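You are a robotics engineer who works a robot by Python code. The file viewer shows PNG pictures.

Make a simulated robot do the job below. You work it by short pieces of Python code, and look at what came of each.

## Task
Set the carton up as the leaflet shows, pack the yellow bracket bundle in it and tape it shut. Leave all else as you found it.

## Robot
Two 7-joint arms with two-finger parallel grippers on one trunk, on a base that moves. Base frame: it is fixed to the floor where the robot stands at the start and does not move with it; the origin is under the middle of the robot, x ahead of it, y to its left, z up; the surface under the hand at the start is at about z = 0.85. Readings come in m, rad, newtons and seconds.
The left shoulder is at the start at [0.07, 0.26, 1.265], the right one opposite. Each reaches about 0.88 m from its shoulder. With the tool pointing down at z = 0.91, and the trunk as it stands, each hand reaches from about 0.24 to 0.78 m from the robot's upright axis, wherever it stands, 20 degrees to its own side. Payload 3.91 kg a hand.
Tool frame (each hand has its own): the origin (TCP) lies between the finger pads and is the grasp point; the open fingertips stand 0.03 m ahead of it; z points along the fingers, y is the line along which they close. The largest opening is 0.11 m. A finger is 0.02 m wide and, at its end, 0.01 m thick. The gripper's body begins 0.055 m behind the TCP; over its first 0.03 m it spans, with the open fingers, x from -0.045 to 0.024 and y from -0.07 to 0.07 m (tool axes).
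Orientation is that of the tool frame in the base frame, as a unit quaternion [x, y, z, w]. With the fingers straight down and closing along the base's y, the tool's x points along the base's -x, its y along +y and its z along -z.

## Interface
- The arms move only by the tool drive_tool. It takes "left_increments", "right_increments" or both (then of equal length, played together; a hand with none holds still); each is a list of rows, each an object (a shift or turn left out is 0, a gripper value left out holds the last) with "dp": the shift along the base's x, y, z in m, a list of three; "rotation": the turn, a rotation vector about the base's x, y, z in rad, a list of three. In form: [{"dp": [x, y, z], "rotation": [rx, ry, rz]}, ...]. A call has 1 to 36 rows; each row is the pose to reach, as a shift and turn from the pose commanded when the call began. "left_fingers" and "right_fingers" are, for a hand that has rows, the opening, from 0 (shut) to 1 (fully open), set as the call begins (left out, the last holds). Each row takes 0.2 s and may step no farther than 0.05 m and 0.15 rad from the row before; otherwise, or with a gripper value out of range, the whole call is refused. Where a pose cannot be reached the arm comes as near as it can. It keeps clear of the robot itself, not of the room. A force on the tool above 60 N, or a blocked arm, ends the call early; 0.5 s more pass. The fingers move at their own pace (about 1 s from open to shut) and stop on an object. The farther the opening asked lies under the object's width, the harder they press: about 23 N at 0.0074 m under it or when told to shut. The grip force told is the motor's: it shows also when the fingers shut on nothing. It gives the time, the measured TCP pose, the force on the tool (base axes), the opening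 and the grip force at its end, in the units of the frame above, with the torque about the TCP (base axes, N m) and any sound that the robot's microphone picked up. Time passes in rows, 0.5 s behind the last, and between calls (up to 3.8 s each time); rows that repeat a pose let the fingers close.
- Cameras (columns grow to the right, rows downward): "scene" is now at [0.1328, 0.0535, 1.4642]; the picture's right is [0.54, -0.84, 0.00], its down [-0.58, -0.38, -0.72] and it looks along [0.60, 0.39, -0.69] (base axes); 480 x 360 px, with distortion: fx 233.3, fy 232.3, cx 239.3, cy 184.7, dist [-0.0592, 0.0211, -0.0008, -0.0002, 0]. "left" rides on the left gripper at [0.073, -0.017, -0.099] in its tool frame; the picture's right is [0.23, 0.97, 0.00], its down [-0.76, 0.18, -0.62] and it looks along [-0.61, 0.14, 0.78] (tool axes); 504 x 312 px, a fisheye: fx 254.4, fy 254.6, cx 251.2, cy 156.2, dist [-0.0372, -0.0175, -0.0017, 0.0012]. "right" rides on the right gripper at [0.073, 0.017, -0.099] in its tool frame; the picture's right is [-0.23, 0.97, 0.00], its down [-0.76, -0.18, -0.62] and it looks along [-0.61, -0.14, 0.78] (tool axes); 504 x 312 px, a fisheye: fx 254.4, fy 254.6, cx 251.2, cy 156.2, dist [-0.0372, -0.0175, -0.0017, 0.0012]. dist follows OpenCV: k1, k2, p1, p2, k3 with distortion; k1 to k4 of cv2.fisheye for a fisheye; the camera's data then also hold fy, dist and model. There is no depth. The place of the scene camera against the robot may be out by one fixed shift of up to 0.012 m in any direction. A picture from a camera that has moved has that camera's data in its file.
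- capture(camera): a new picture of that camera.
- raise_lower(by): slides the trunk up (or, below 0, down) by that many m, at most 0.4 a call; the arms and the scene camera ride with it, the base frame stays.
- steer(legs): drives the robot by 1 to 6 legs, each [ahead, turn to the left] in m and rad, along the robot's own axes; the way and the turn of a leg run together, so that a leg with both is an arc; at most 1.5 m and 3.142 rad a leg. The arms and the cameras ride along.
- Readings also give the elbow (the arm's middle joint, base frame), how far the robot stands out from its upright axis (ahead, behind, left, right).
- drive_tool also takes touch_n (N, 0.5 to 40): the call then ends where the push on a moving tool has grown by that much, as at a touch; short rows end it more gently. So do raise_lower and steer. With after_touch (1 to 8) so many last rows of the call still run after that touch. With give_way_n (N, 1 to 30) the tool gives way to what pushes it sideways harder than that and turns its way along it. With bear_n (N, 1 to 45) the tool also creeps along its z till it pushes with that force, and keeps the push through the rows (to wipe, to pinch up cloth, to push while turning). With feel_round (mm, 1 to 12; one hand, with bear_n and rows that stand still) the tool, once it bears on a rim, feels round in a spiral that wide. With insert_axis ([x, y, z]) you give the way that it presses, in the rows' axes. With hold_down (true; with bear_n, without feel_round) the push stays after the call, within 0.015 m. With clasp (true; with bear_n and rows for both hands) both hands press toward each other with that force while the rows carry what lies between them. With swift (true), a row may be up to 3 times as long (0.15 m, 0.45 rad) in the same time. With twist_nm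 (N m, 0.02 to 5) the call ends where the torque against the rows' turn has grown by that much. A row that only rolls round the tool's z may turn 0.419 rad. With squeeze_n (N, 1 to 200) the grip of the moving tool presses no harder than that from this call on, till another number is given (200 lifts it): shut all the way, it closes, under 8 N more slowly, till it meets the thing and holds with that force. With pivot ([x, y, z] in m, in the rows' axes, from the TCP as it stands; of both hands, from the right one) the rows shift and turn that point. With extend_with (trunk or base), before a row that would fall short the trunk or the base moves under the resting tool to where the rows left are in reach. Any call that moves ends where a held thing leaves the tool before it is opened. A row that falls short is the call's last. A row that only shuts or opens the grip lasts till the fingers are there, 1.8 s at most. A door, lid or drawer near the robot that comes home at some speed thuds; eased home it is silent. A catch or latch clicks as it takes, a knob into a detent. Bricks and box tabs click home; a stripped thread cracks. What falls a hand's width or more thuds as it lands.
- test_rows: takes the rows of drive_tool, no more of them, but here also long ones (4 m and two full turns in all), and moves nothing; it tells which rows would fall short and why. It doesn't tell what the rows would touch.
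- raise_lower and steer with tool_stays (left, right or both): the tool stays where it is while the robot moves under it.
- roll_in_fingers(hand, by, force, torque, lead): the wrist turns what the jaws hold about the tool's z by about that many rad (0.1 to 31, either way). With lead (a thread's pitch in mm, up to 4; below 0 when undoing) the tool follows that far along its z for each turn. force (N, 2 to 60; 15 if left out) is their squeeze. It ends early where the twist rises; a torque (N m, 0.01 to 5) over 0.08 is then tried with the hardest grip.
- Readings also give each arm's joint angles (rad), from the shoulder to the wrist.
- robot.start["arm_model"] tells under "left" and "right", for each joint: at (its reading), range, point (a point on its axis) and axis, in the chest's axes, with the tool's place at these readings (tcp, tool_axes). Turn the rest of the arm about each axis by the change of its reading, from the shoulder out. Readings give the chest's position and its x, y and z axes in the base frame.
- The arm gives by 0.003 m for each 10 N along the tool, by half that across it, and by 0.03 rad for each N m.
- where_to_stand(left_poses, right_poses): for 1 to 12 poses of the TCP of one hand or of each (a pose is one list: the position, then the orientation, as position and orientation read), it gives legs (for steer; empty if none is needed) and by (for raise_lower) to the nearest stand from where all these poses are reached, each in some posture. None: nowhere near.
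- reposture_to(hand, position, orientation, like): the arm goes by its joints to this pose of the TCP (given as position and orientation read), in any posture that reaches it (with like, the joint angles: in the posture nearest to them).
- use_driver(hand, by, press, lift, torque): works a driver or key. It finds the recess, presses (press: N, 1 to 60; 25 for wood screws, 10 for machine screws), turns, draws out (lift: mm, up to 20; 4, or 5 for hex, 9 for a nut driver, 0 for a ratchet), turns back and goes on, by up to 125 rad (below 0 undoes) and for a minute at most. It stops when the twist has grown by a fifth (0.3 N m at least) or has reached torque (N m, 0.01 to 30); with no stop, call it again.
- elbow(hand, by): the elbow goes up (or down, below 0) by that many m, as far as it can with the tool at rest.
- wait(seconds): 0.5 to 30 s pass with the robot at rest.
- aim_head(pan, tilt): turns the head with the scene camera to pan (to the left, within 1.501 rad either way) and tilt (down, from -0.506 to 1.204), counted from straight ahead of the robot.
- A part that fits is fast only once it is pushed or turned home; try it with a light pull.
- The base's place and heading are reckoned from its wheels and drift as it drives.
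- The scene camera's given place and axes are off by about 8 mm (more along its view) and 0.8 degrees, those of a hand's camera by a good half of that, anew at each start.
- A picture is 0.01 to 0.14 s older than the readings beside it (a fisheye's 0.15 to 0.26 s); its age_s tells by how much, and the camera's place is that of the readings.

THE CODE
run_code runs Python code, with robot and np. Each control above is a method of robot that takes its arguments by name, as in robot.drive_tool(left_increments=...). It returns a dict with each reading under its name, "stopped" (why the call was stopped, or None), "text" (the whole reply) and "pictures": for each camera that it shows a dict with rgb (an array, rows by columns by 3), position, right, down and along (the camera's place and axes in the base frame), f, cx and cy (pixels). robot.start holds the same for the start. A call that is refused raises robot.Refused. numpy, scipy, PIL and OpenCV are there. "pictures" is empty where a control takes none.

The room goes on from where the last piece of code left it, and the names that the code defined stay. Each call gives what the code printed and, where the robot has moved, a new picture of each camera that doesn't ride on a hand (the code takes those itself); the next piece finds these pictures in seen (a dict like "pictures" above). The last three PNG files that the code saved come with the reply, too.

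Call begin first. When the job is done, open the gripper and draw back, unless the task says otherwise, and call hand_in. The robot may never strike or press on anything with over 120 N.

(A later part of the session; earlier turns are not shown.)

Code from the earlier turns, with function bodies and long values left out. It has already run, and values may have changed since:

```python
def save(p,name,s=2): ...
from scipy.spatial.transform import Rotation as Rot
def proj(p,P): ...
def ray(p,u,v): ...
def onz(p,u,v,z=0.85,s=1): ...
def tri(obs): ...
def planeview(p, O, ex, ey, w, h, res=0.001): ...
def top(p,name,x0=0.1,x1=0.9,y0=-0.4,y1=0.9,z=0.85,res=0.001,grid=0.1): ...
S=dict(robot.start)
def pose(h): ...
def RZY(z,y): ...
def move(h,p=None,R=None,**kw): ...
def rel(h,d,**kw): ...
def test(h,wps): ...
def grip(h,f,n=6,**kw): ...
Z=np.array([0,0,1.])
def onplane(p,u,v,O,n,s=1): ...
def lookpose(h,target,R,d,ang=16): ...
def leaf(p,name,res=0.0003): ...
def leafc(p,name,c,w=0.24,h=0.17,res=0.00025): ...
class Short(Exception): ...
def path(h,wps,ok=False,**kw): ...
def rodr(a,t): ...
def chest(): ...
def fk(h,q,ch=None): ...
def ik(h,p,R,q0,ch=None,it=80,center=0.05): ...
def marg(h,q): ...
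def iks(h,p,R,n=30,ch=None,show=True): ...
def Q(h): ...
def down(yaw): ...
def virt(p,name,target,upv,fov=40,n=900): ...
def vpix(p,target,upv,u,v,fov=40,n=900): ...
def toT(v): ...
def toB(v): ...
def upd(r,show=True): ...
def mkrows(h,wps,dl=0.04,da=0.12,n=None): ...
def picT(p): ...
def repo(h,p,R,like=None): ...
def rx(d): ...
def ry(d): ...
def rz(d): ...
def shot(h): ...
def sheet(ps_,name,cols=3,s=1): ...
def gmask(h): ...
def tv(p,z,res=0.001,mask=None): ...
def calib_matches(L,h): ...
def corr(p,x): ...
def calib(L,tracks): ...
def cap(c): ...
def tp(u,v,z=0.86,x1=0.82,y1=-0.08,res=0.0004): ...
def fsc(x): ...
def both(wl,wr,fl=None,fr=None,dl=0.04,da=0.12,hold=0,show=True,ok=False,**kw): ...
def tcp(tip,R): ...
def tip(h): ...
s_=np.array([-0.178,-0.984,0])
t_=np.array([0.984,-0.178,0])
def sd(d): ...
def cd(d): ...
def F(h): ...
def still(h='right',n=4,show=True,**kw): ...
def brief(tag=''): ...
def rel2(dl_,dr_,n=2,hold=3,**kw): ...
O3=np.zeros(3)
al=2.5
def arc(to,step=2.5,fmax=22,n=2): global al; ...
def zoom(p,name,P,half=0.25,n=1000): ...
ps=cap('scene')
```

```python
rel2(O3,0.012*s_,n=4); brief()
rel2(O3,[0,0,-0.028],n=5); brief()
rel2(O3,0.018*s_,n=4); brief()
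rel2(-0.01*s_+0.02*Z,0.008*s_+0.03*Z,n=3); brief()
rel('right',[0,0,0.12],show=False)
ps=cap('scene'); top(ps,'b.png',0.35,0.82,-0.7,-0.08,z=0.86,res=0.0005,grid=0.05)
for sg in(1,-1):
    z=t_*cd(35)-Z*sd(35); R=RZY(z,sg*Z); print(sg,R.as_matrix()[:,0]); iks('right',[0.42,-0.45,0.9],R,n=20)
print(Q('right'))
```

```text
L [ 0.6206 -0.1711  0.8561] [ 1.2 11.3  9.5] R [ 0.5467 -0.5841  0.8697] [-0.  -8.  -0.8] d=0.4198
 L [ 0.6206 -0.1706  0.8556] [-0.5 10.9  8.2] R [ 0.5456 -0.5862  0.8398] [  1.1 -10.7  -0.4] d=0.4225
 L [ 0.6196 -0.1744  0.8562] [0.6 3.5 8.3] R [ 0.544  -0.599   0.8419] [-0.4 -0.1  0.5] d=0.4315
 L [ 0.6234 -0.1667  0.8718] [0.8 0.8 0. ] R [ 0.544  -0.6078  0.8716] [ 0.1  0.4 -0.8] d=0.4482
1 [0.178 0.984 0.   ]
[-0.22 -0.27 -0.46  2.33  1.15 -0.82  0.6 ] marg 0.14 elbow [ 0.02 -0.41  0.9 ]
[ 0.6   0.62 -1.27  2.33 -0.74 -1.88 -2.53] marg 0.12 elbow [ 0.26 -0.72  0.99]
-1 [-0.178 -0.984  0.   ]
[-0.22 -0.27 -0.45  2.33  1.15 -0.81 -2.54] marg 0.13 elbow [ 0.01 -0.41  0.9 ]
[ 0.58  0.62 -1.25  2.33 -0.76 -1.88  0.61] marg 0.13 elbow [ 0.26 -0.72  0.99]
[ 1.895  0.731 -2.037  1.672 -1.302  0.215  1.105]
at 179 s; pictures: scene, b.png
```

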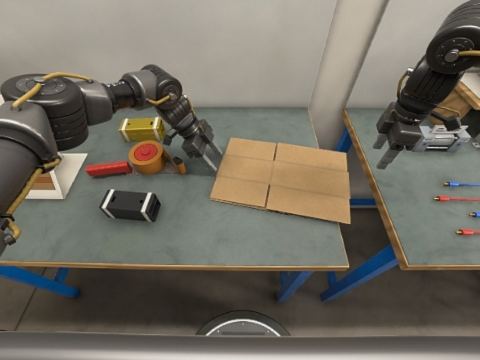

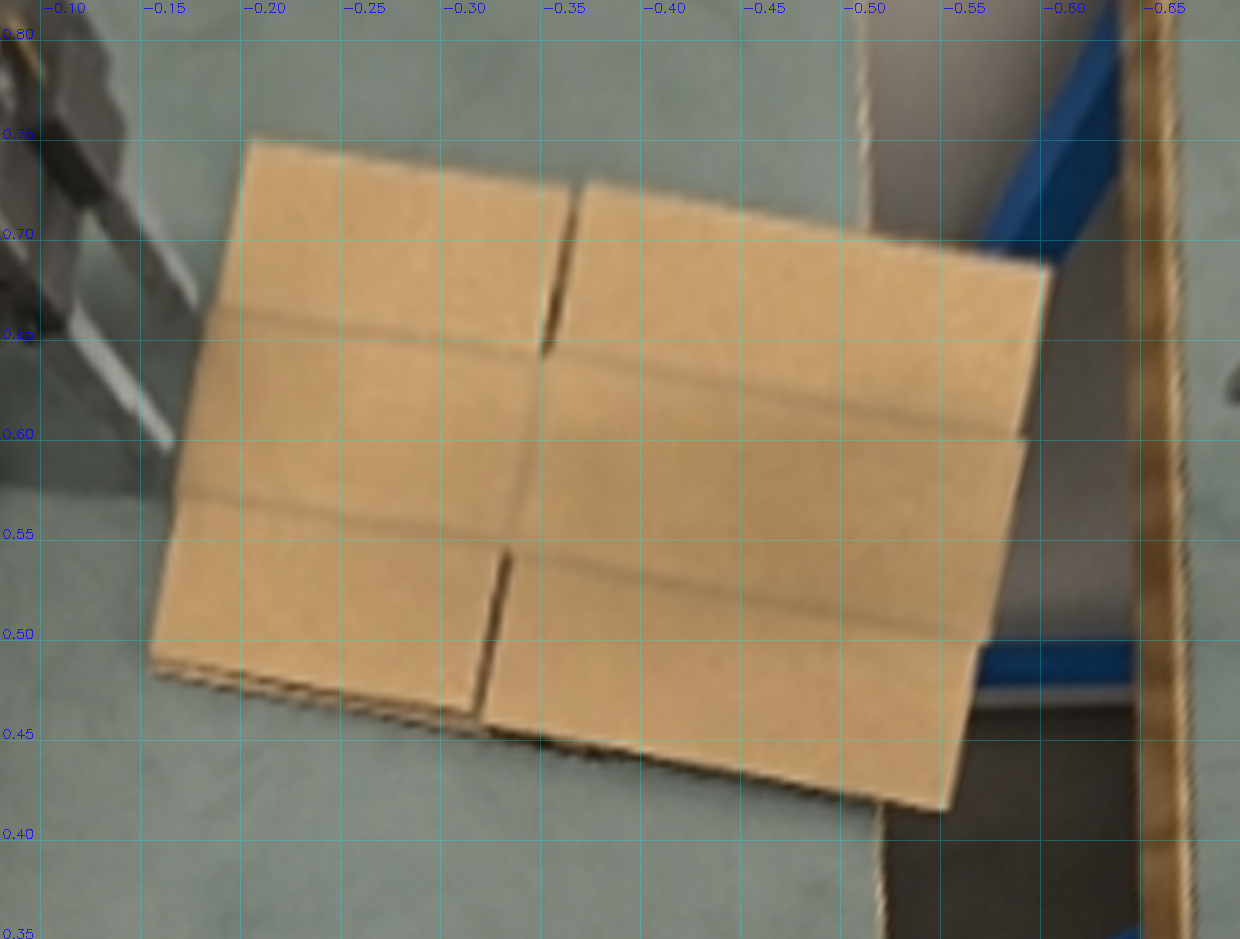

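```python
def chz(z,dx=0,dy=0):
    c,Rc=chest(); c=c.copy(); c[2]=z; c[0]+=dx; c[1]+=dy; return c,Rc
for zt,dx in((1.35,0),(1.42,0),(1.3,-0.1)):
    for e in(35,50):
        print('trunk',zt,dx,'e',e)
        R=RZY(t_*cd(e)-Z*sd(e),-Z); iks('right',[0.42,-0.45,0.9],R,n=12,ch=chz(zt,dx))
    print(' left'); R=RZY(np.array([0.35,-0.4,-0.85]),t_); iks('left',[0.58,-0.3,0.89],R,n=12,ch=chz(zt,dx))
```

```text
trunk 1.35 0 e 35
[-0.22  0.08 -0.65  2.04  1.03 -0.71 -1.88] marg 0.44 elbow [ 0.01 -0.53  0.97]
[ 0.86  0.52 -1.81  2.05 -0.87 -1.8   1.21] marg 0.21 elbow [ 0.32 -0.68  1.12]
trunk 1.35 0 e 50
[ 0.54  0.63 -1.28  2.11 -0.58 -1.58  0.49] marg 0.40 elbow [ 0.24 -0.72  1.08]
[-0.14 -0.14 -0.47  2.08  1.26 -0.99 -2.37] marg 0.21 elbow [ 0.04 -0.46  0.98]
 left
[ 0.96  0.13 -1.33  1.22 -0.79 -0.57  0.48] marg 0.53 elbow [0.37 0.02 1.14]
[ 0.69  0.03 -0.78  1.2  -0.87 -0.87  0.02] marg 0.43 elbow [ 0.32 -0.01  1.07]
trunk 1.42 0 e 35
[-0.17  0.19 -0.76  1.8   0.95 -0.61 -1.53] marg 0.52 elbow [ 0.03 -0.57  1.05]
[ 1.01  0.33 -2.26  1.82 -0.65 -1.67  1.43] marg 0.30 elbow [ 0.37 -0.62  1.21]
trunk 1.42 0 e 50
[ 0.91  0.53 -1.96  1.9  -0.42 -1.43  0.89] marg 0.57 elbow [ 0.33 -0.69  1.2 ]
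[-0.06  0.22 -0.81  1.86  1.05 -1.01 -1.6 ] marg 0.41 elbow [ 0.07 -0.59  1.05]
 left
[ 0.58 -0.04 -0.7   1.   -0.6  -0.8  -0.38] marg 0.36 elbow [ 0.29 -0.04  1.12]
trunk 1.3 -0.1 e 35
[ 1.01  0.57 -1.69  1.98 -0.68 -1.56  0.9 ] marg 0.45 elbow [ 0.25 -0.7   1.12]
[ 0.08  0.05 -0.63  1.95  1.12 -0.92 -1.97] marg 0.35 elbow [ 0.02 -0.52  0.92]
trunk 1.3 -0.1 e 50
[ 0.37  0.45 -0.74  1.99 -0.38 -1.54 -0.22] marg 0.46 elbow [ 0.12 -0.67  0.98]
[ 0.47  0.51 -1.07  1.99  0.42 -1.54 -0.71] marg 0.46 elbow [ 0.14 -0.68  1.  ]
[ 0.19 -0.28 -0.28  1.92  1.44 -1.07 -2.71] marg 0.03 elbow [ 0.06 -0.41  0.95]
 left
[ 1.16 -0.04 -1.34  0.72 -0.83 -0.28  0.35] marg 0.36 elbow [ 0.31 -0.04  1.16]
[ 0.89 -0.14 -0.48  0.74 -0.79 -0.87 -0.38] marg 0.26 elbow [ 0.27 -0.07  1.09]
at 179 s; pictures: none, as the robot has not moved
```

```python
RLh=RZY(np.array([0.35,-0.4,-0.85]),t_)
move('left',[0.56,-0.2,0.96],RLh,show=False)
upd(robot.raise_lower(by=1.38-S['chest position'][2],tool_stays='left'))
e=40; RH=RZY(t_*cd(e)-Z*sd(e),-Z)
repo('right',[0.4,-0.46,1.0],RH,like=[0.9,0.5,-1.9,1.95,-0.7,-1.6,1.1])
def fpt(h,loc): p,R=pose(h); return p+R.apply(loc)
E=np.array([0.435,-0.44,0.86])
op=0.05
loc=np.array([0,op/2,0.03])   # upper (pad) corner of the lower fingertip
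move('right',E-0.02*t_+0.005*Z-RH.apply(loc),RH,f=op/0.11,hold=4)
pr=cap('right'); save(pr,'a.png',3); print(Q('right'))
```

```text
t=183.0 stop=None
 l p=[ 0.5596 -0.2003  0.9586] F=[ 0.1 -0.4 -0.3] T=[ 0.02 -0.02  0.02] op=0.0606 gf=0.0
 r p=[ 0.5429 -0.608   1.1433] F=[ 0.   0.  -0.8] T=[ 0.01 -0.01 -0.01] op=0.0608 gf=0.1
t=186.1 stop=None
 l p=[ 0.5598 -0.2002  0.959 ] F=[ 0.5  0.1 -0.1] T=[ 0.01 -0.01 -0.04] op=0.0606 gf=0.1
 r p=[ 0.3999 -0.4598  1.0007] F=[-0.1  0.2 -0.6] T=[0.   0.01 0.03] op=0.0608 gf=0.0
[ 0.627  0.681 -1.398  2.344 -0.602 -1.831  0.592]
t=187.7 stop=None
 l p=[ 0.5599 -0.2     0.9588] F=[ 0.3 -0.3  0.1] T=[-0.   -0.01  0.  ] op=0.0606 gf=0.1
 r p=[ 0.4089 -0.4347  0.9029] F=[-0.6  0.5  0.2] T=[ 0.01 -0.01  0.01] op=0.0499 gf=0.1
[ 0.787  0.494 -1.731  2.    -0.949 -1.73   1.234]
at 188 s; pictures: scene, a.png
```

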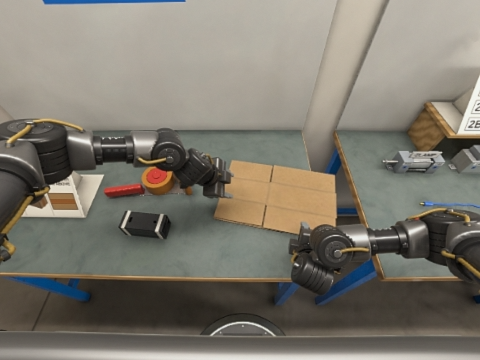

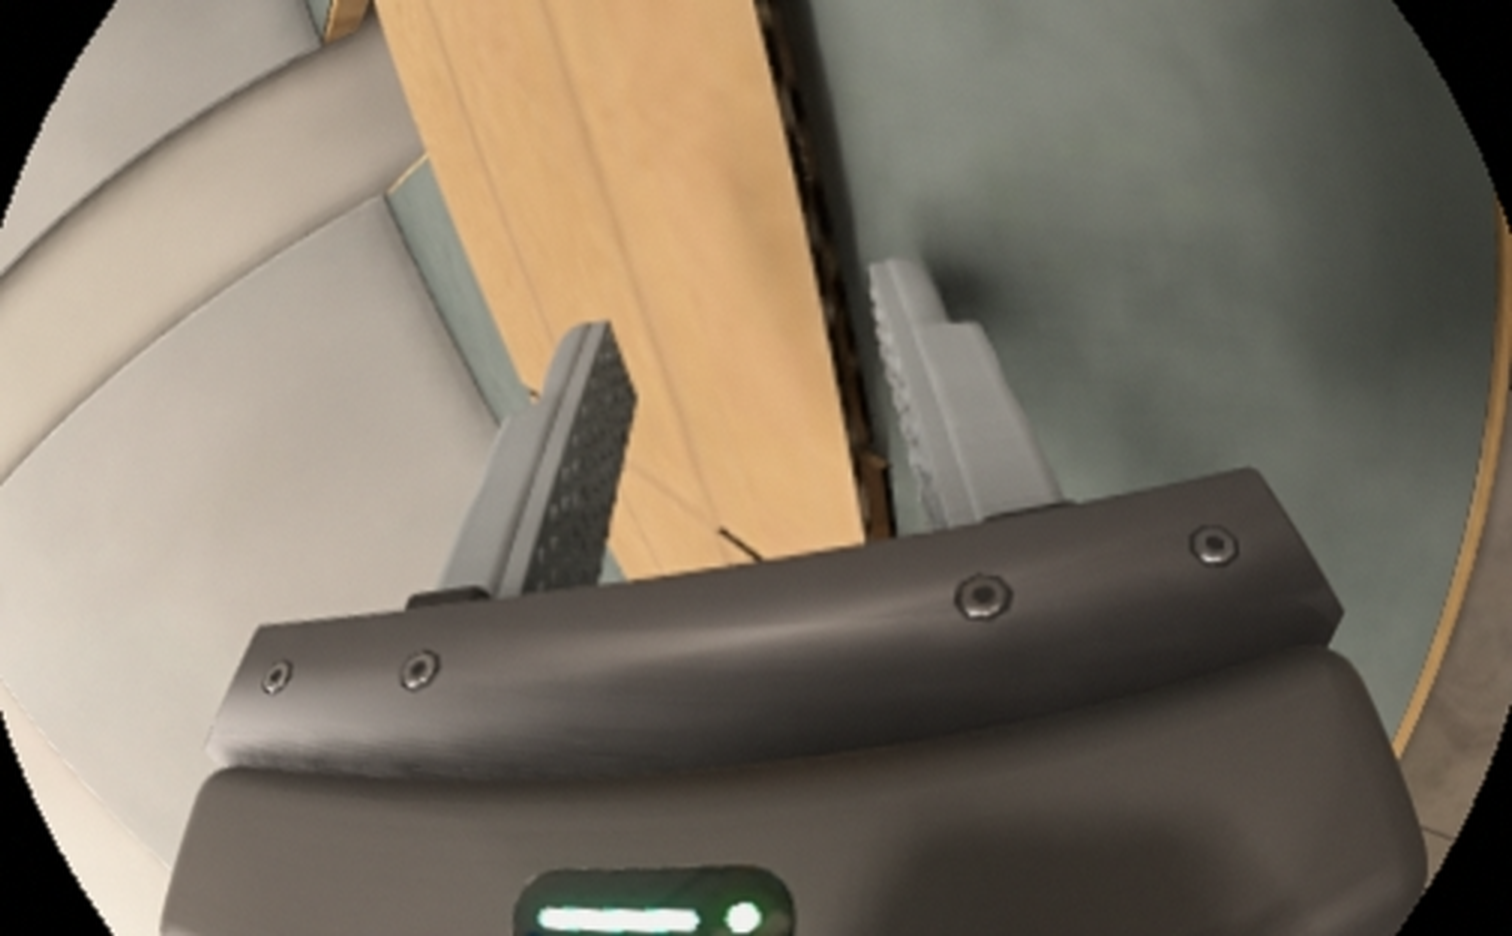

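```python
r=rel('right',[0,0,-0.015],touch_n=2.5,dl=0.002); print(fpt('right',loc))
zl=np.array([0.35,-0.4,-0.85]); RLh=RZY(zl,np.cross(Z,zl))
A=np.array([0.617,-0.178,0.85])
move('left',tcp(A+0.12*s_+0.03*Z,RLh),RLh,f=0.45)
r=rel('left',[0,0,-0.025],touch_n=2,dl=0.002); print(tip('left'))
pr=cap('right'); save(pr,'a.png',3)
```

```text
t=189.3 stop=stopped in row 6 (right hand): the force on the tool changed by as much as was asked; the commanded pose now lies on the row's line, as far along as the tool got
 l p=[ 0.5596 -0.2003  0.959 ] F=[-0.8  0.4  0.3] T=[-0.01  0.   -0.01] op=0.0606 gf=0.0
 r p=[ 0.4075 -0.4355  0.8971] F=[ 0.8 -0.5  1.8] T=[ 0.01 -0.    0.03] op=0.0499 gf=0.0
  > stopped in row 6 (right hand): the force on the tool changed by as much as was asked; the commanded pose now lies on the row's line, as far along as the tool got
[ 0.4142 -0.4365  0.8586]
t=191.3 stop=None
 l p=[ 0.5843 -0.2845  0.9048] F=[-0.5  0.2 -0.2] T=[ 0.    0.   -0.01] op=0.0495 gf=0.1
 r p=[ 0.4074 -0.4355  0.8971] F=[-0.6  0.8  1.3] T=[-0.05  0.02 -0.02] op=0.0500 gf=0.0
t=193.5 stop=stopped in row 9 (left hand): the force on the tool changed by as much as was asked; the commanded pose now lies on the row's line, as far along as the tool got
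 l p=[ 0.585  -0.2841  0.8936] F=[-1.2 -0.1  1.3] T=[0.05 0.03 0.01] op=0.0494 gf=0.0
 r p=[ 0.4074 -0.4355  0.8971] F=[0.1 0.1 1.1] T=[-0.01 -0.01 -0.03] op=0.0500 gf=0.0
  > stopped in row 9 (left hand): the force on the tool changed by as much as was asked; the commanded pose now lies on the row's line, as far along as the tool got
[ 0.5955 -0.2959  0.8681]
at 194 s; pictures: scene, a.png
```

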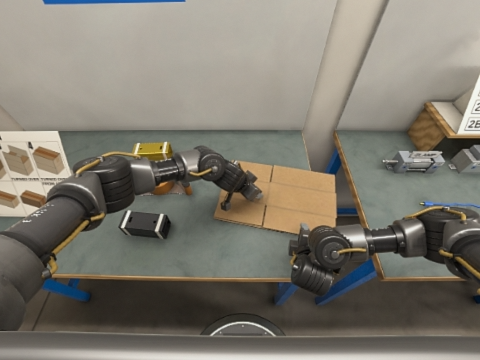

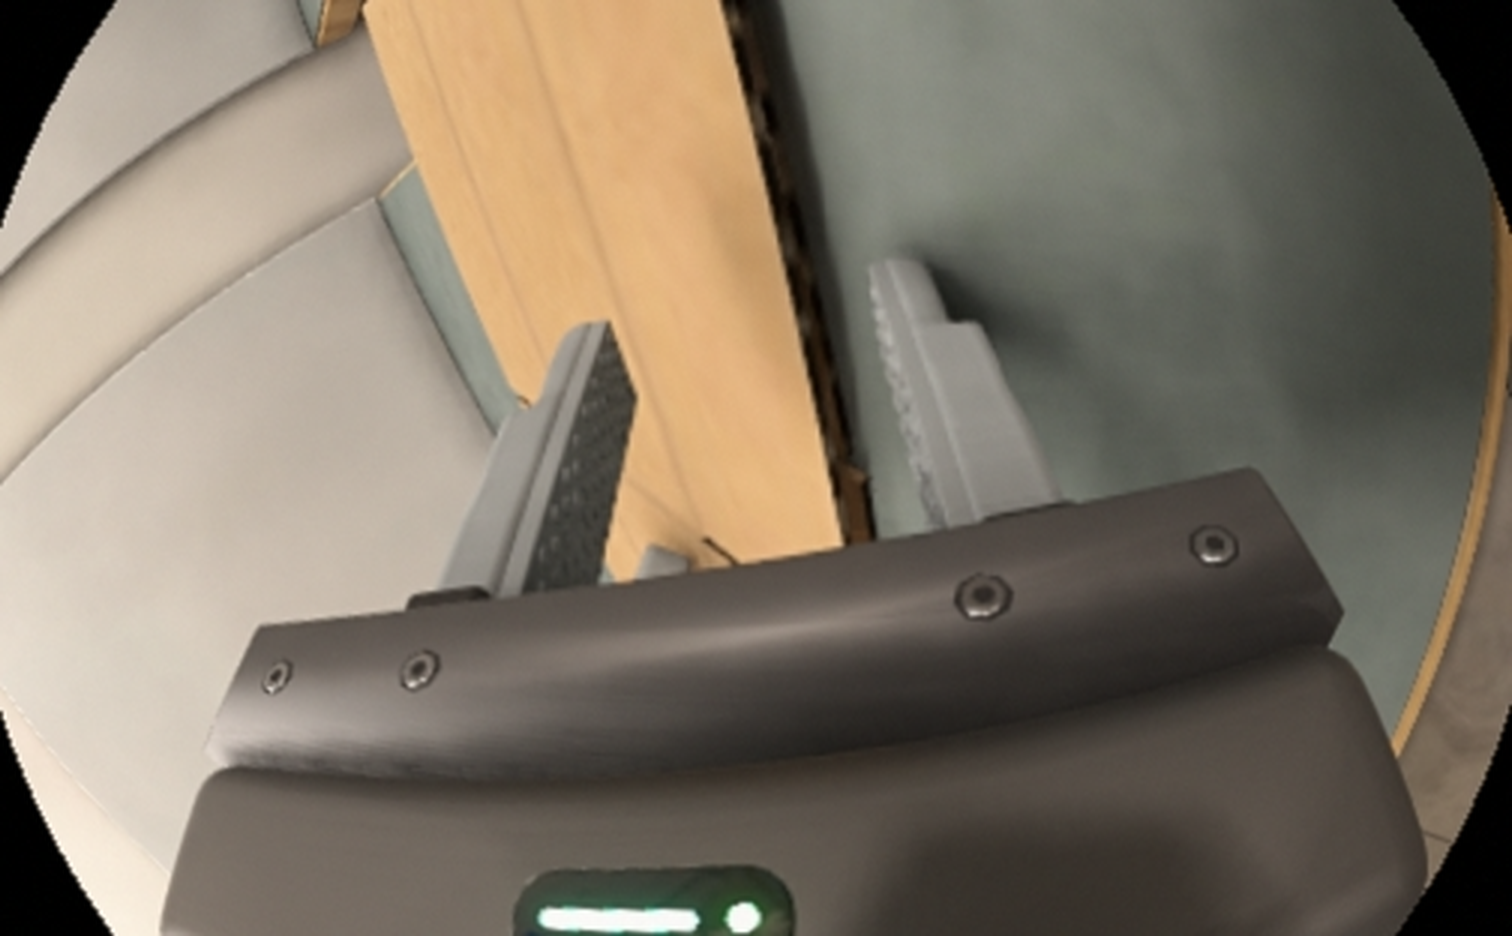

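```python
rel2(O3,0.017*t_+0.0003*Z,n=5); brief(); print(fpt('right',loc)); a1=cap('right')
rel2(O3,0.007*t_,n=4); brief(); print(fpt('right',loc)); a2=cap('right')
rel2(O3,0.002*t_+0.004*Z,n=3); brief(); a3=cap('right')
rel2(O3,0.003*t_+0.008*Z,n=3); brief(); print(fpt('right',loc)); a4=cap('right')
sheet([a1,a2,a3,a4],'a.png',2,1.5)
```

```text
L [ 0.5956 -0.296   0.8681] [-0.5  0.3  0.5] R [ 0.4462 -0.442   0.8786] [ 0.5 -0.4 -0.2] d=0.2091
[ 0.4303 -0.439   0.8595]
 L [ 0.5953 -0.2961  0.8682] [-0.1 -0.4 -0.7] R [ 0.4521 -0.4445  0.8771] [-1.8 -1.7  1.4] d=0.2065
[ 0.4361 -0.4416  0.858 ]
 L [ 0.596  -0.2961  0.8683] [0.3 0.3 1.2] R [ 0.4572 -0.444   0.8811] [-1.4 -0.8 -1.3] d=0.2033
 L [ 0.5969 -0.2973  0.8685] [1.  0.3 2.2] R [ 0.4597 -0.4456  0.8885] [-1.5 -0.3 -2.1] d=0.2030
[ 0.4438 -0.4426  0.8694]
at 199 s; pictures: scene, a.png
```

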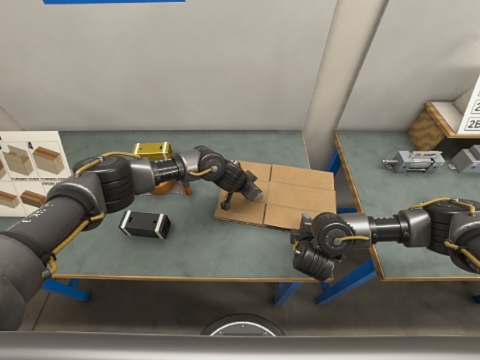

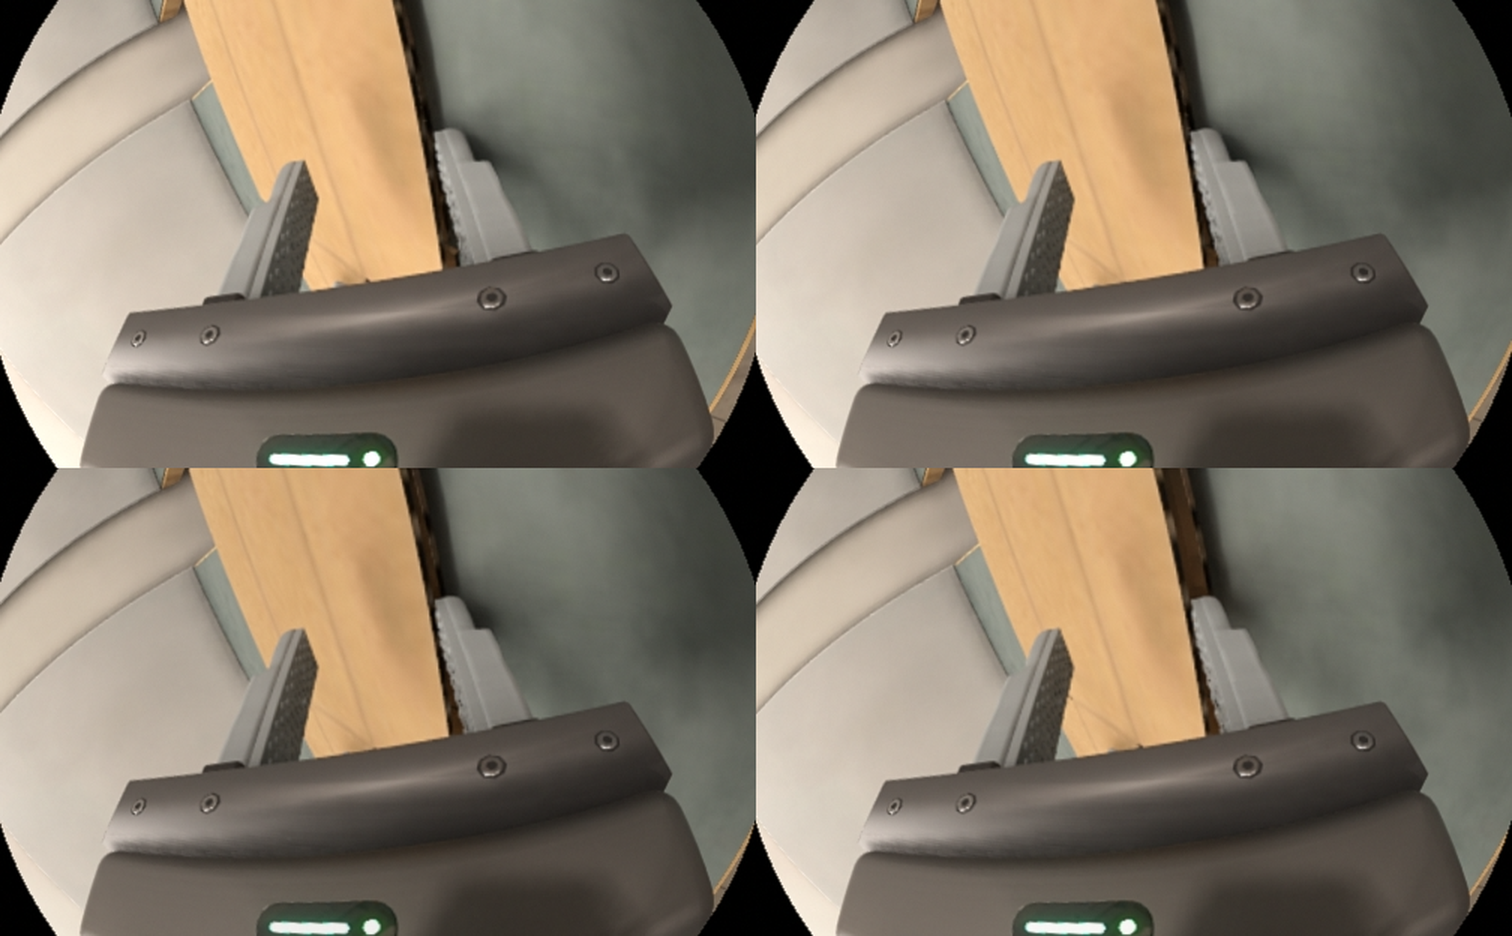

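```python
def relp(h,d,rv=(0,0,0),piv=None,n=3,hold=3,f=None,**kw):
    # relative move of a point piv (absolute) by d while turning by rv
    p,R=pose(h); piv=p if piv is None else np.array(piv); rows=[]
    for i in range(n+hold):
        t=min(1,(i+1)/n); r_=Rot.from_rotvec(np.array(rv,float)*t)
        rows.append({'dp':toB(np.array(d)*t+r_.apply(p-piv)-(p-piv)).tolist(),'rotation':toB(np.array(rv,float)*t).tolist()})
    a={h+'_increments':rows}
    if f is not None: a[h+'_fingers']=f
    r=upd(robot.drive_tool(**a,**kw),False)
    if (r['stopped'] and 'touch_n' not in kw) or 'out of reach' in r['text']: print(r['text']); raise Short()
    for l in r['text'].split('\n'):
        if 'sound' in l or 'heard' in l: print(l)
    return r
rel2(O3,0.003*t_+0.01*Z,n=3); brief(); a1=cap('right')
relp('right',0.001*t_+0.003*Z,np.radians(15)*s_,fpt('right',loc),n=5); brief(); print(pose('right')[1].as_matrix()[:,2],fpt('right',loc),Q('right')); a2=cap('right')
sheet([a1,a2],'a.png',2,1.5)
ps=cap('scene'); zoom(ps,'b.png',[0.55,-0.39,0.88])
```

```text
L [ 0.5976 -0.2969  0.8689] [2.5 0.9 4.1] R [ 0.4617 -0.4452  0.8987] [-2.8 -0.8 -2. ] d=0.2034
 L [ 0.5973 -0.2966  0.869 ] [3.1 1.1 4.6] R [ 0.4569 -0.4435  0.9042] [-2.1 -0.9 -3.1] d=0.2063
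[ 0.8904 -0.1529 -0.4288] [ 0.4463 -0.4415  0.8817] [ 0.876  0.41  -1.932  1.913 -1.005 -1.941  1.468]
at 202 s; pictures: scene, a.png, b.png
```

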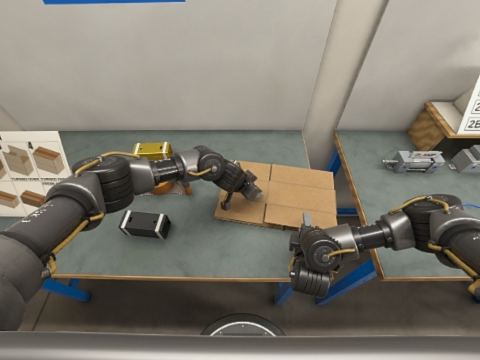

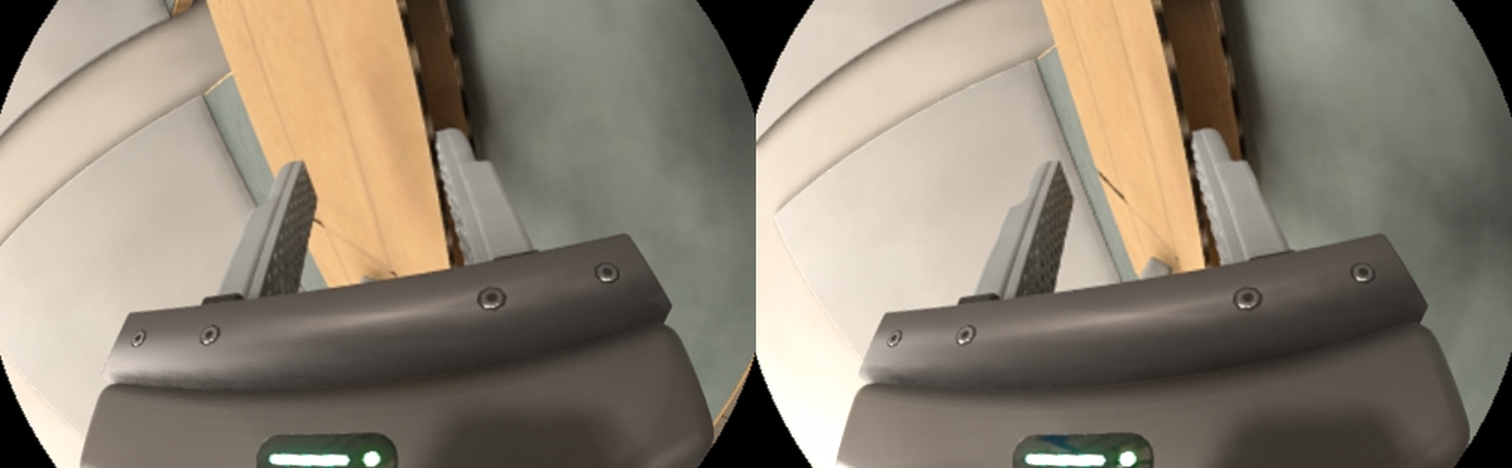

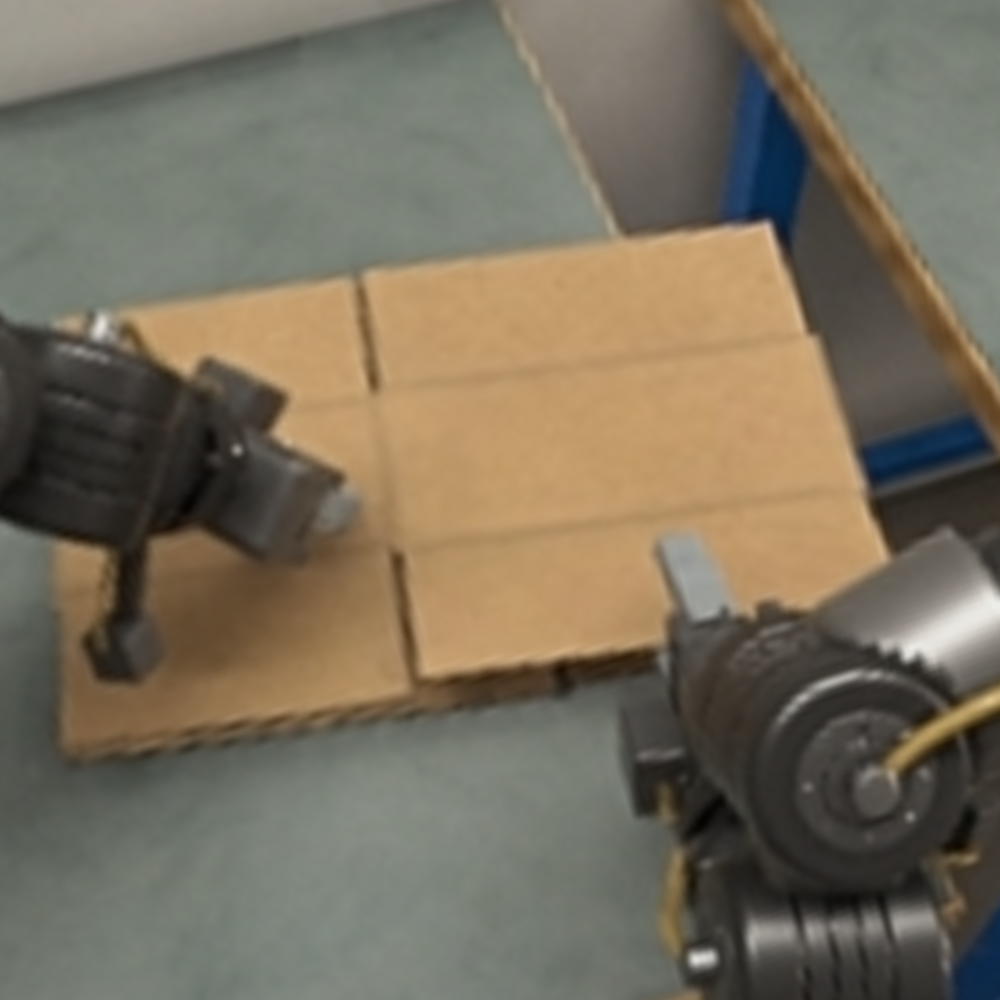

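```python
rel2([0,0,-0.002],O3); brief()
for i in range(3):
    rel2(O3,0.012*t_-0.003*Z,n=3); brief()
a1=cap('right'); print(fpt('right',loc),Q('right'))
save(a1,'a.png')
ps=cap('scene'); zoom(ps,'b.png',[0.55,-0.39,0.88])
p0,R0=pose('right'); yv=R0.apply([0,1,0])
for yaw in(0,-25):
    q=Q('right'); R=Rot.from_rotvec(np.radians(yaw)*yv)*R0; print(yaw,R.apply([0,0,1]))
    for a_ in(3,30,60,90,110,130):
        q,e_,pts=ik('right',p0-0.015*Z+0.166*((cd(a_)-1)*s_+sd(a_)*Z),R,q); print(a_,np.round(q,2),'%.4f %.2f'%(e_,marg('right',q)),np.round(pts[3],2))
```

```text
L [ 0.5969 -0.2972  0.8691] [1.7 1.8 7.9] R [ 0.457  -0.4435  0.9042] [-1.2 -0.7 -2.8] d=0.2055
 L [ 0.5984 -0.2964  0.8676] [3.1 1.  4.2] R [ 0.4665 -0.4462  0.9037] [-3.6 -1.4 -3.1] d=0.2028
 L [ 0.5983 -0.2962  0.8674] [ 3.4 -0.3  6. ] R [ 0.4786 -0.4486  0.8976] [-3.  -1.9 -3.4] d=0.1961
 L [ 0.5982 -0.2961  0.8674] [3.3 0.7 5.6] R [ 0.4922 -0.4502  0.8967] [-2.5 -2.4 -2.7] d=0.1894
[ 0.4816 -0.4483  0.8742] [ 0.972  0.365 -2.019  1.81  -1.054 -1.82   1.602]
0 [ 0.8904 -0.1529 -0.4288]
3 [ 1.04  0.34 -2.16  1.81 -0.85 -1.79  1.53] 0.0002 0.22 [ 0.38 -0.62  1.18]
30 [ 0.95  0.46 -1.8   2.03 -0.84 -1.88  1.16] 0.0001 0.13 [ 0.35 -0.66  1.17]
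60 [ 0.87  0.38 -1.54  2.09 -0.69 -1.95  0.75] 0.0001 0.05 [ 0.35 -0.63  1.14]
90 [ 0.91  0.17 -1.53  1.94 -0.55 -1.98  0.58] 0.0011 0.03 [ 0.37 -0.55  1.15]
110 [ 0.95  0.03 -1.58  1.75 -0.5  -1.93  0.6 ] 0.0001 0.07 [ 0.38 -0.5   1.16]
130 [ 0.97 -0.11 -1.67  1.51 -0.48 -1.83  0.67] 0.0001 0.17 [ 0.37 -0.45  1.17]
-25 [ 0.8795  0.2778 -0.3864]
3 [ 1.17  0.08 -2.54  1.75 -1.44 -1.88  2.7 ] 0.1194 0.03 [ 0.41 -0.53  1.21]
30 [ 1.34  0.16 -2.54  2.04 -1.31 -1.83  2.32] 0.0018 0.03 [ 0.43 -0.56  1.27]
60 [ 1.41  0.22 -2.26  2.17 -1.12 -1.69  1.87] 0.0004 0.31 [ 0.44 -0.58  1.3 ]
90 [ 1.37  0.17 -2.04  2.07 -0.87 -1.59  1.43] 0.0003 0.42 [ 0.44 -0.56  1.29]
110 [ 1.36  0.05 -2.06  1.92 -0.66 -1.54  1.27] 0.0002 0.46 [ 0.44 -0.51  1.29]
130 [ 1.34 -0.07 -2.17  1.74 -0.35 -1.46  1.07] 0.0000 0.33 [ 0.43 -0.46  1.28]
at 207 s; pictures: scene, a.png, b.png
```

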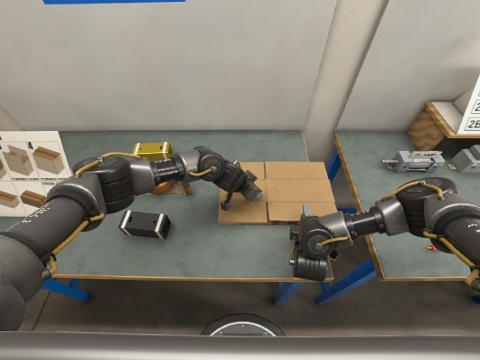

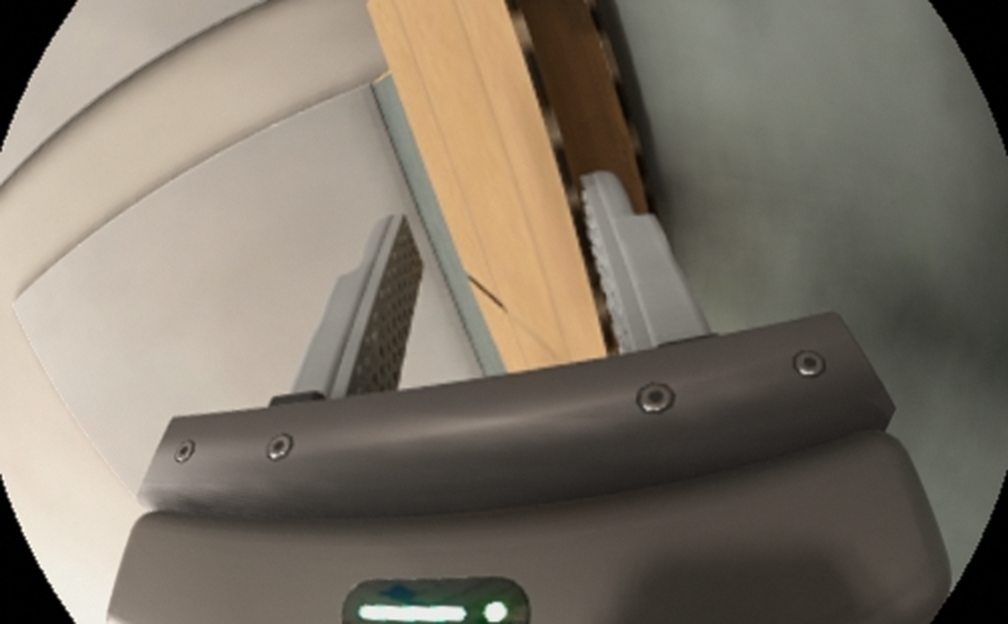

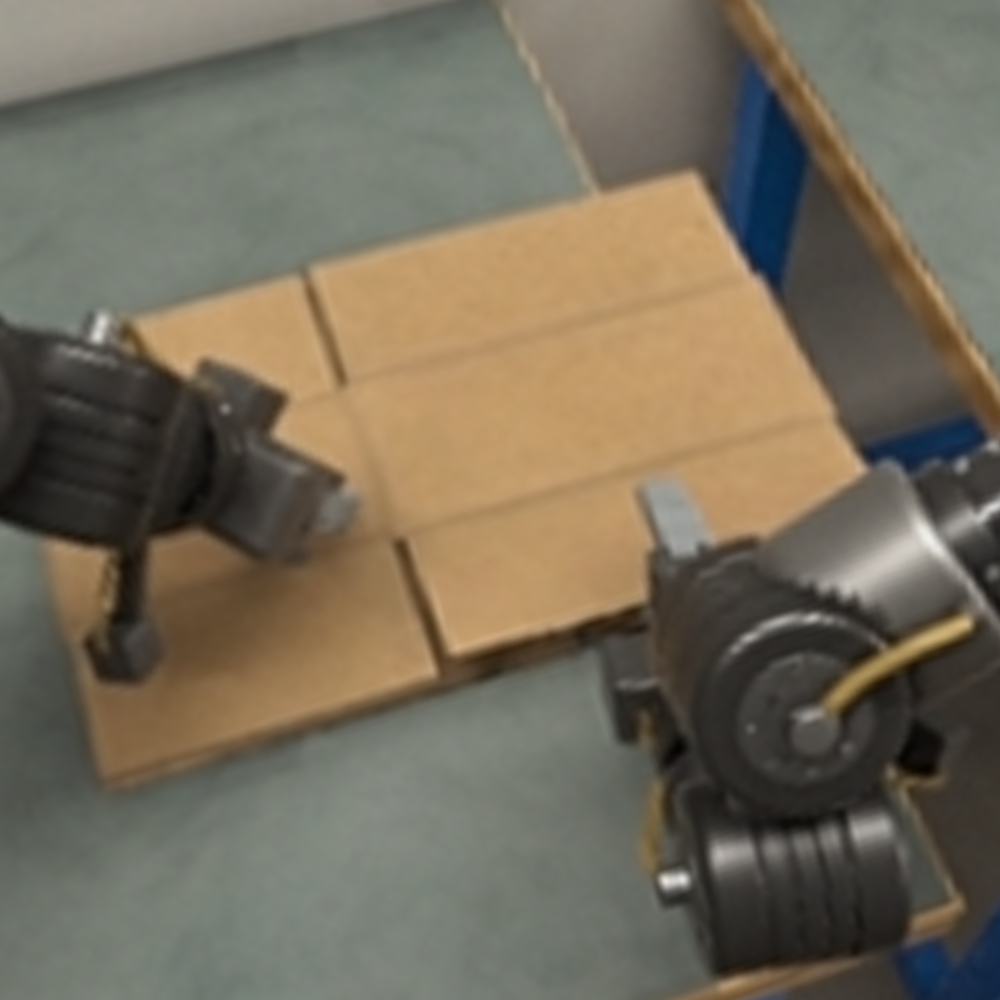

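```python
rel2(O3,-0.003*t_-0.006*Z,n=3); brief()
rel2(O3,-0.025*t_+0.002*Z,n=4); brief()
rel2([0,0,0.02],O3); brief()
a1=cap('right'); save(a1,'a.png')
move('left',[0.52,-0.18,1.02],show=False)
ps=cap('scene'); top(ps,'b.png',0.35,0.82,-0.7,-0.08,z=0.86,res=0.0005,grid=0.05)
```

```text
L [ 0.5962 -0.2967  0.8672] [0.8 0.4 5. ] R [ 0.4889 -0.4496  0.8898] [-0.   0.2 -1.5] d=0.1882
 L [ 0.5956 -0.2967  0.8672] [-0.4  0.2  5.4] R [ 0.4646 -0.4462  0.893 ] [-0.   0.2  0.6] d=0.2005
 L [ 0.5969 -0.2959  0.886 ] [-0.3 -1.   0.1] R [ 0.4649 -0.4465  0.8939] [-0.1  1.2  0.6] d=0.2004
at 213 s; pictures: scene, a.png, b.png
```

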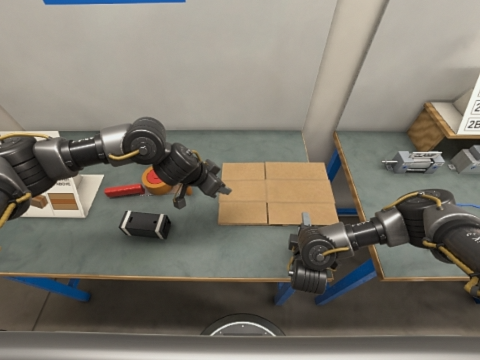

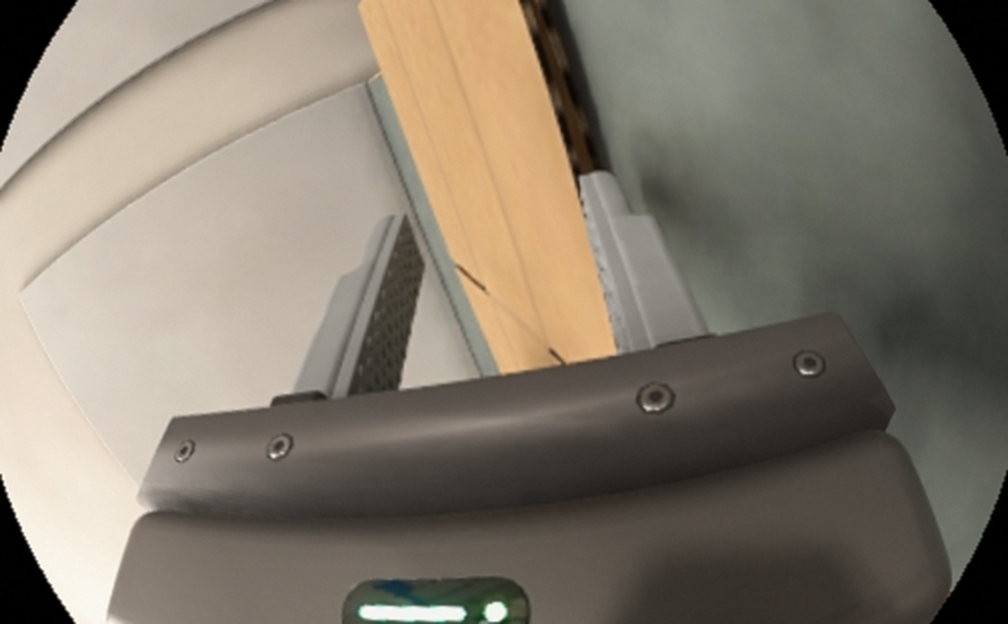

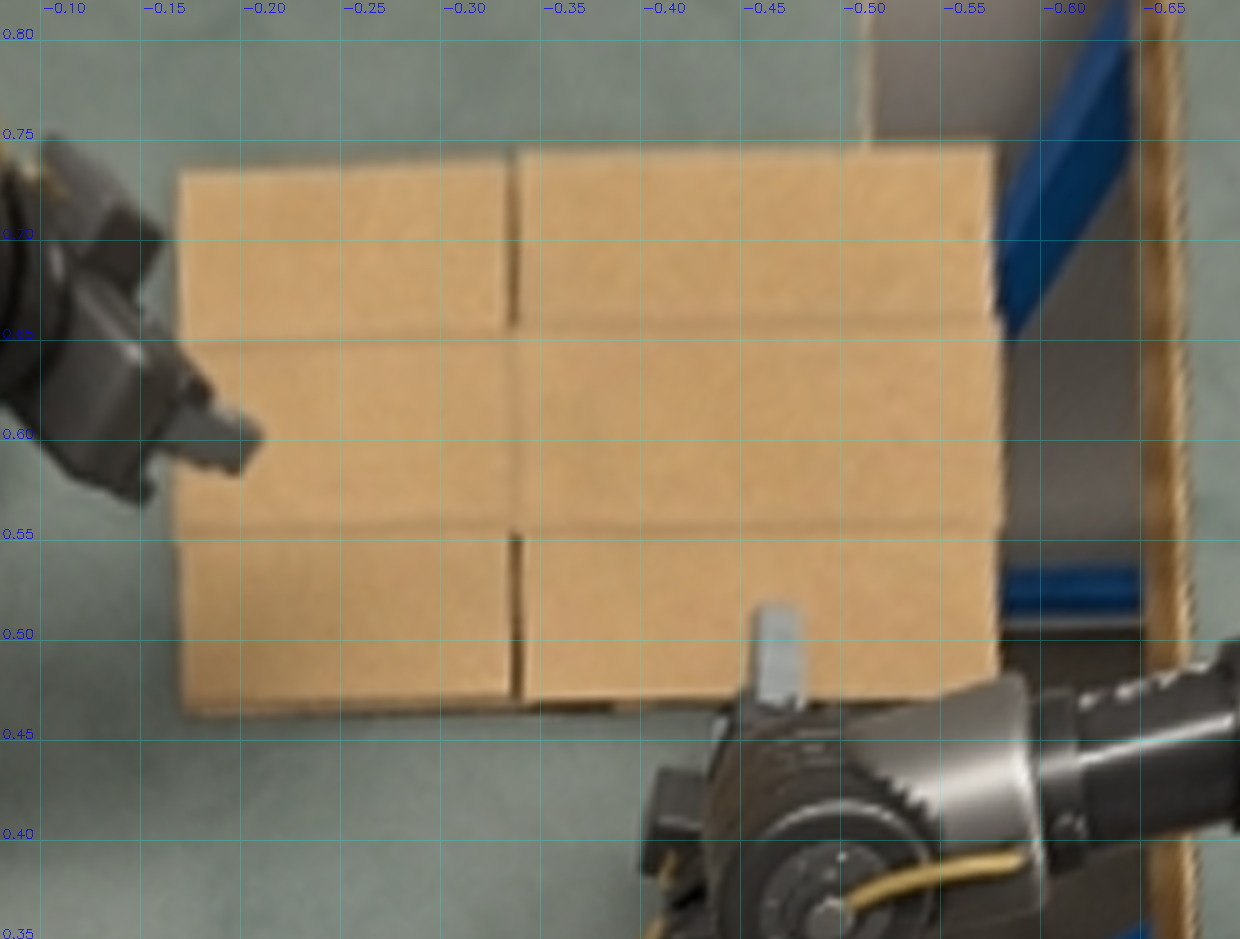

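```python
s_=np.array([0.008,-1,0]); t_=np.array([1,0.008,0]); A=np.array([0.602,-0.168,0.85])
zl=np.array([0.42,-0.58,-0.7]); RLh=RZY(zl,np.cross(Z,zl))
Pl=np.array([0.605,-0.425,0.885])
q,e_,pts=ik('left',tcp(Pl-0.02*Z,RLh),RLh,Q('left')); print(q,e_,pts[3])
test('left',[(tcp(Pl+0.05*Z,RLh),RLh),(tcp(Pl-0.02*Z,RLh),RLh)])
RH=RZY(t_*cd(35)-Z*sd(35),-Z)
move('right',np.array([0.45,-0.45,0.87])-RH.apply(loc),RH)
print(Q('right'))
```

```text
[ 0.7583 -0.1274 -1.1124  0.8407 -0.4226 -0.4188  0.6743] 7.3284033280390685e-09 [ 0.3287 -0.075   1.1199]
every row is in reach
t=213.8 stop=None
 l p=[ 0.5197 -0.1793  1.0179] F=[-0.1 -0.9 -0.7] T=[0.02 0.01 0.01] op=0.0494 gf=0.2
 r p=[ 0.441  -0.4489  0.9067] F=[0.2 0.7 0.7] T=[ 0.02 -0.02 -0.02] op=0.0501 gf=0.2
[ 1.115  0.33  -2.225  1.948 -1.211 -1.646  1.829]
at 214 s; pictures: scene
```

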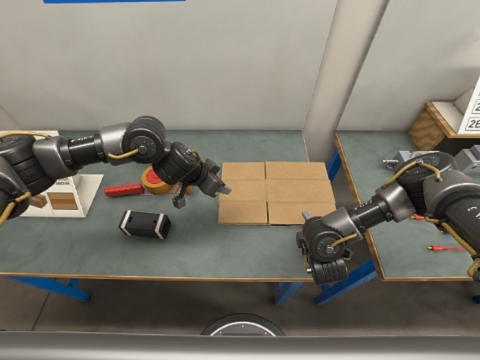

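```python
RLh2=RZY(zl,-np.cross(Z,zl))
zz=RLh.apply([0,0,1])
for sg in(1,-1):
    Rm=Rot.from_rotvec(sg*zz*np.pi/2)*RLh; print(sg,ik('left',np.array([0.52,-0.2,1.02]),Rm,Q('left'))[0])
print(Q('left'))
```

```text
1 [ 0.8989  0.5697 -1.2147  1.8942 -0.7722 -0.5733 -0.2205]
-1 [ 0.6624  0.4521 -0.8056  1.871  -1.0444 -0.6602  2.7856]
[ 1.183  0.513 -1.475  1.873 -0.997 -0.552  1.792]
at 214 s; pictures: none, as the robot has not moved
```

```python
path('left',[(None,Rot.from_rotvec(zz*np.pi/2)*RLh),(None,RLh2)],da=0.14,show=False)
path('left',[(tcp(Pl+0.05*Z,RLh2),RLh2),(tcp(Pl,RLh2),RLh2)],show=False)
r=rel('left',[0,0,-0.025],touch_n=2,dl=0.002); print(tip('left'),Q('left'))
r=rel('right',[0,0,-0.018],touch_n=2.5,dl=0.002); print(fpt('right',loc))
pr=cap('right'); save(pr,'a.png')
```

```text
t=223.8 stop=stopped in row 10 (left hand): the force on the tool changed by as much as was asked; the commanded pose now lies on the row's line, as far along as the tool got
 l p=[ 0.5922 -0.4089  0.8907] F=[0.1 0.9 0.2] T=[-0.04  0.01  0.  ] op=0.0494 gf=0.2
 r p=[ 0.4408 -0.4492  0.9073] F=[-0.6  0.5 -0.1] T=[ 0.01 -0.01  0.01] op=0.0501 gf=0.1
  > stopped in row 10 (left hand): the force on the tool changed by as much as was asked; the commanded pose now lies on the row's line, as far along as the tool got
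[ 0.6047 -0.4263  0.8697] [ 1.094 -0.122 -1.944  0.908 -0.229 -0.213 -1.632]
t=225.8 stop=stopped in row 7 (right hand): the force on the tool changed by as much as was asked; the commanded pose now lies on the row's line, as far along as the tool got
 l p=[ 0.5919 -0.4088  0.8908] F=[-0.1 -0.9  0.5] T=[ 0.01 -0.03 -0.01] op=0.0494 gf=0.1
 r p=[ 0.4409 -0.4492  0.8972] F=[-0.3 -0.6  0.3] T=[0.01 0.02 0.01] op=0.0499 gf=0.0
  > stopped in row 7 (right hand): the force on the tool changed by as much as was asked; the commanded pose now lies on the row's line, as far along as the tool got
[ 0.4512 -0.4492  0.8595]
at 226 s; pictures: scene, a.png
```

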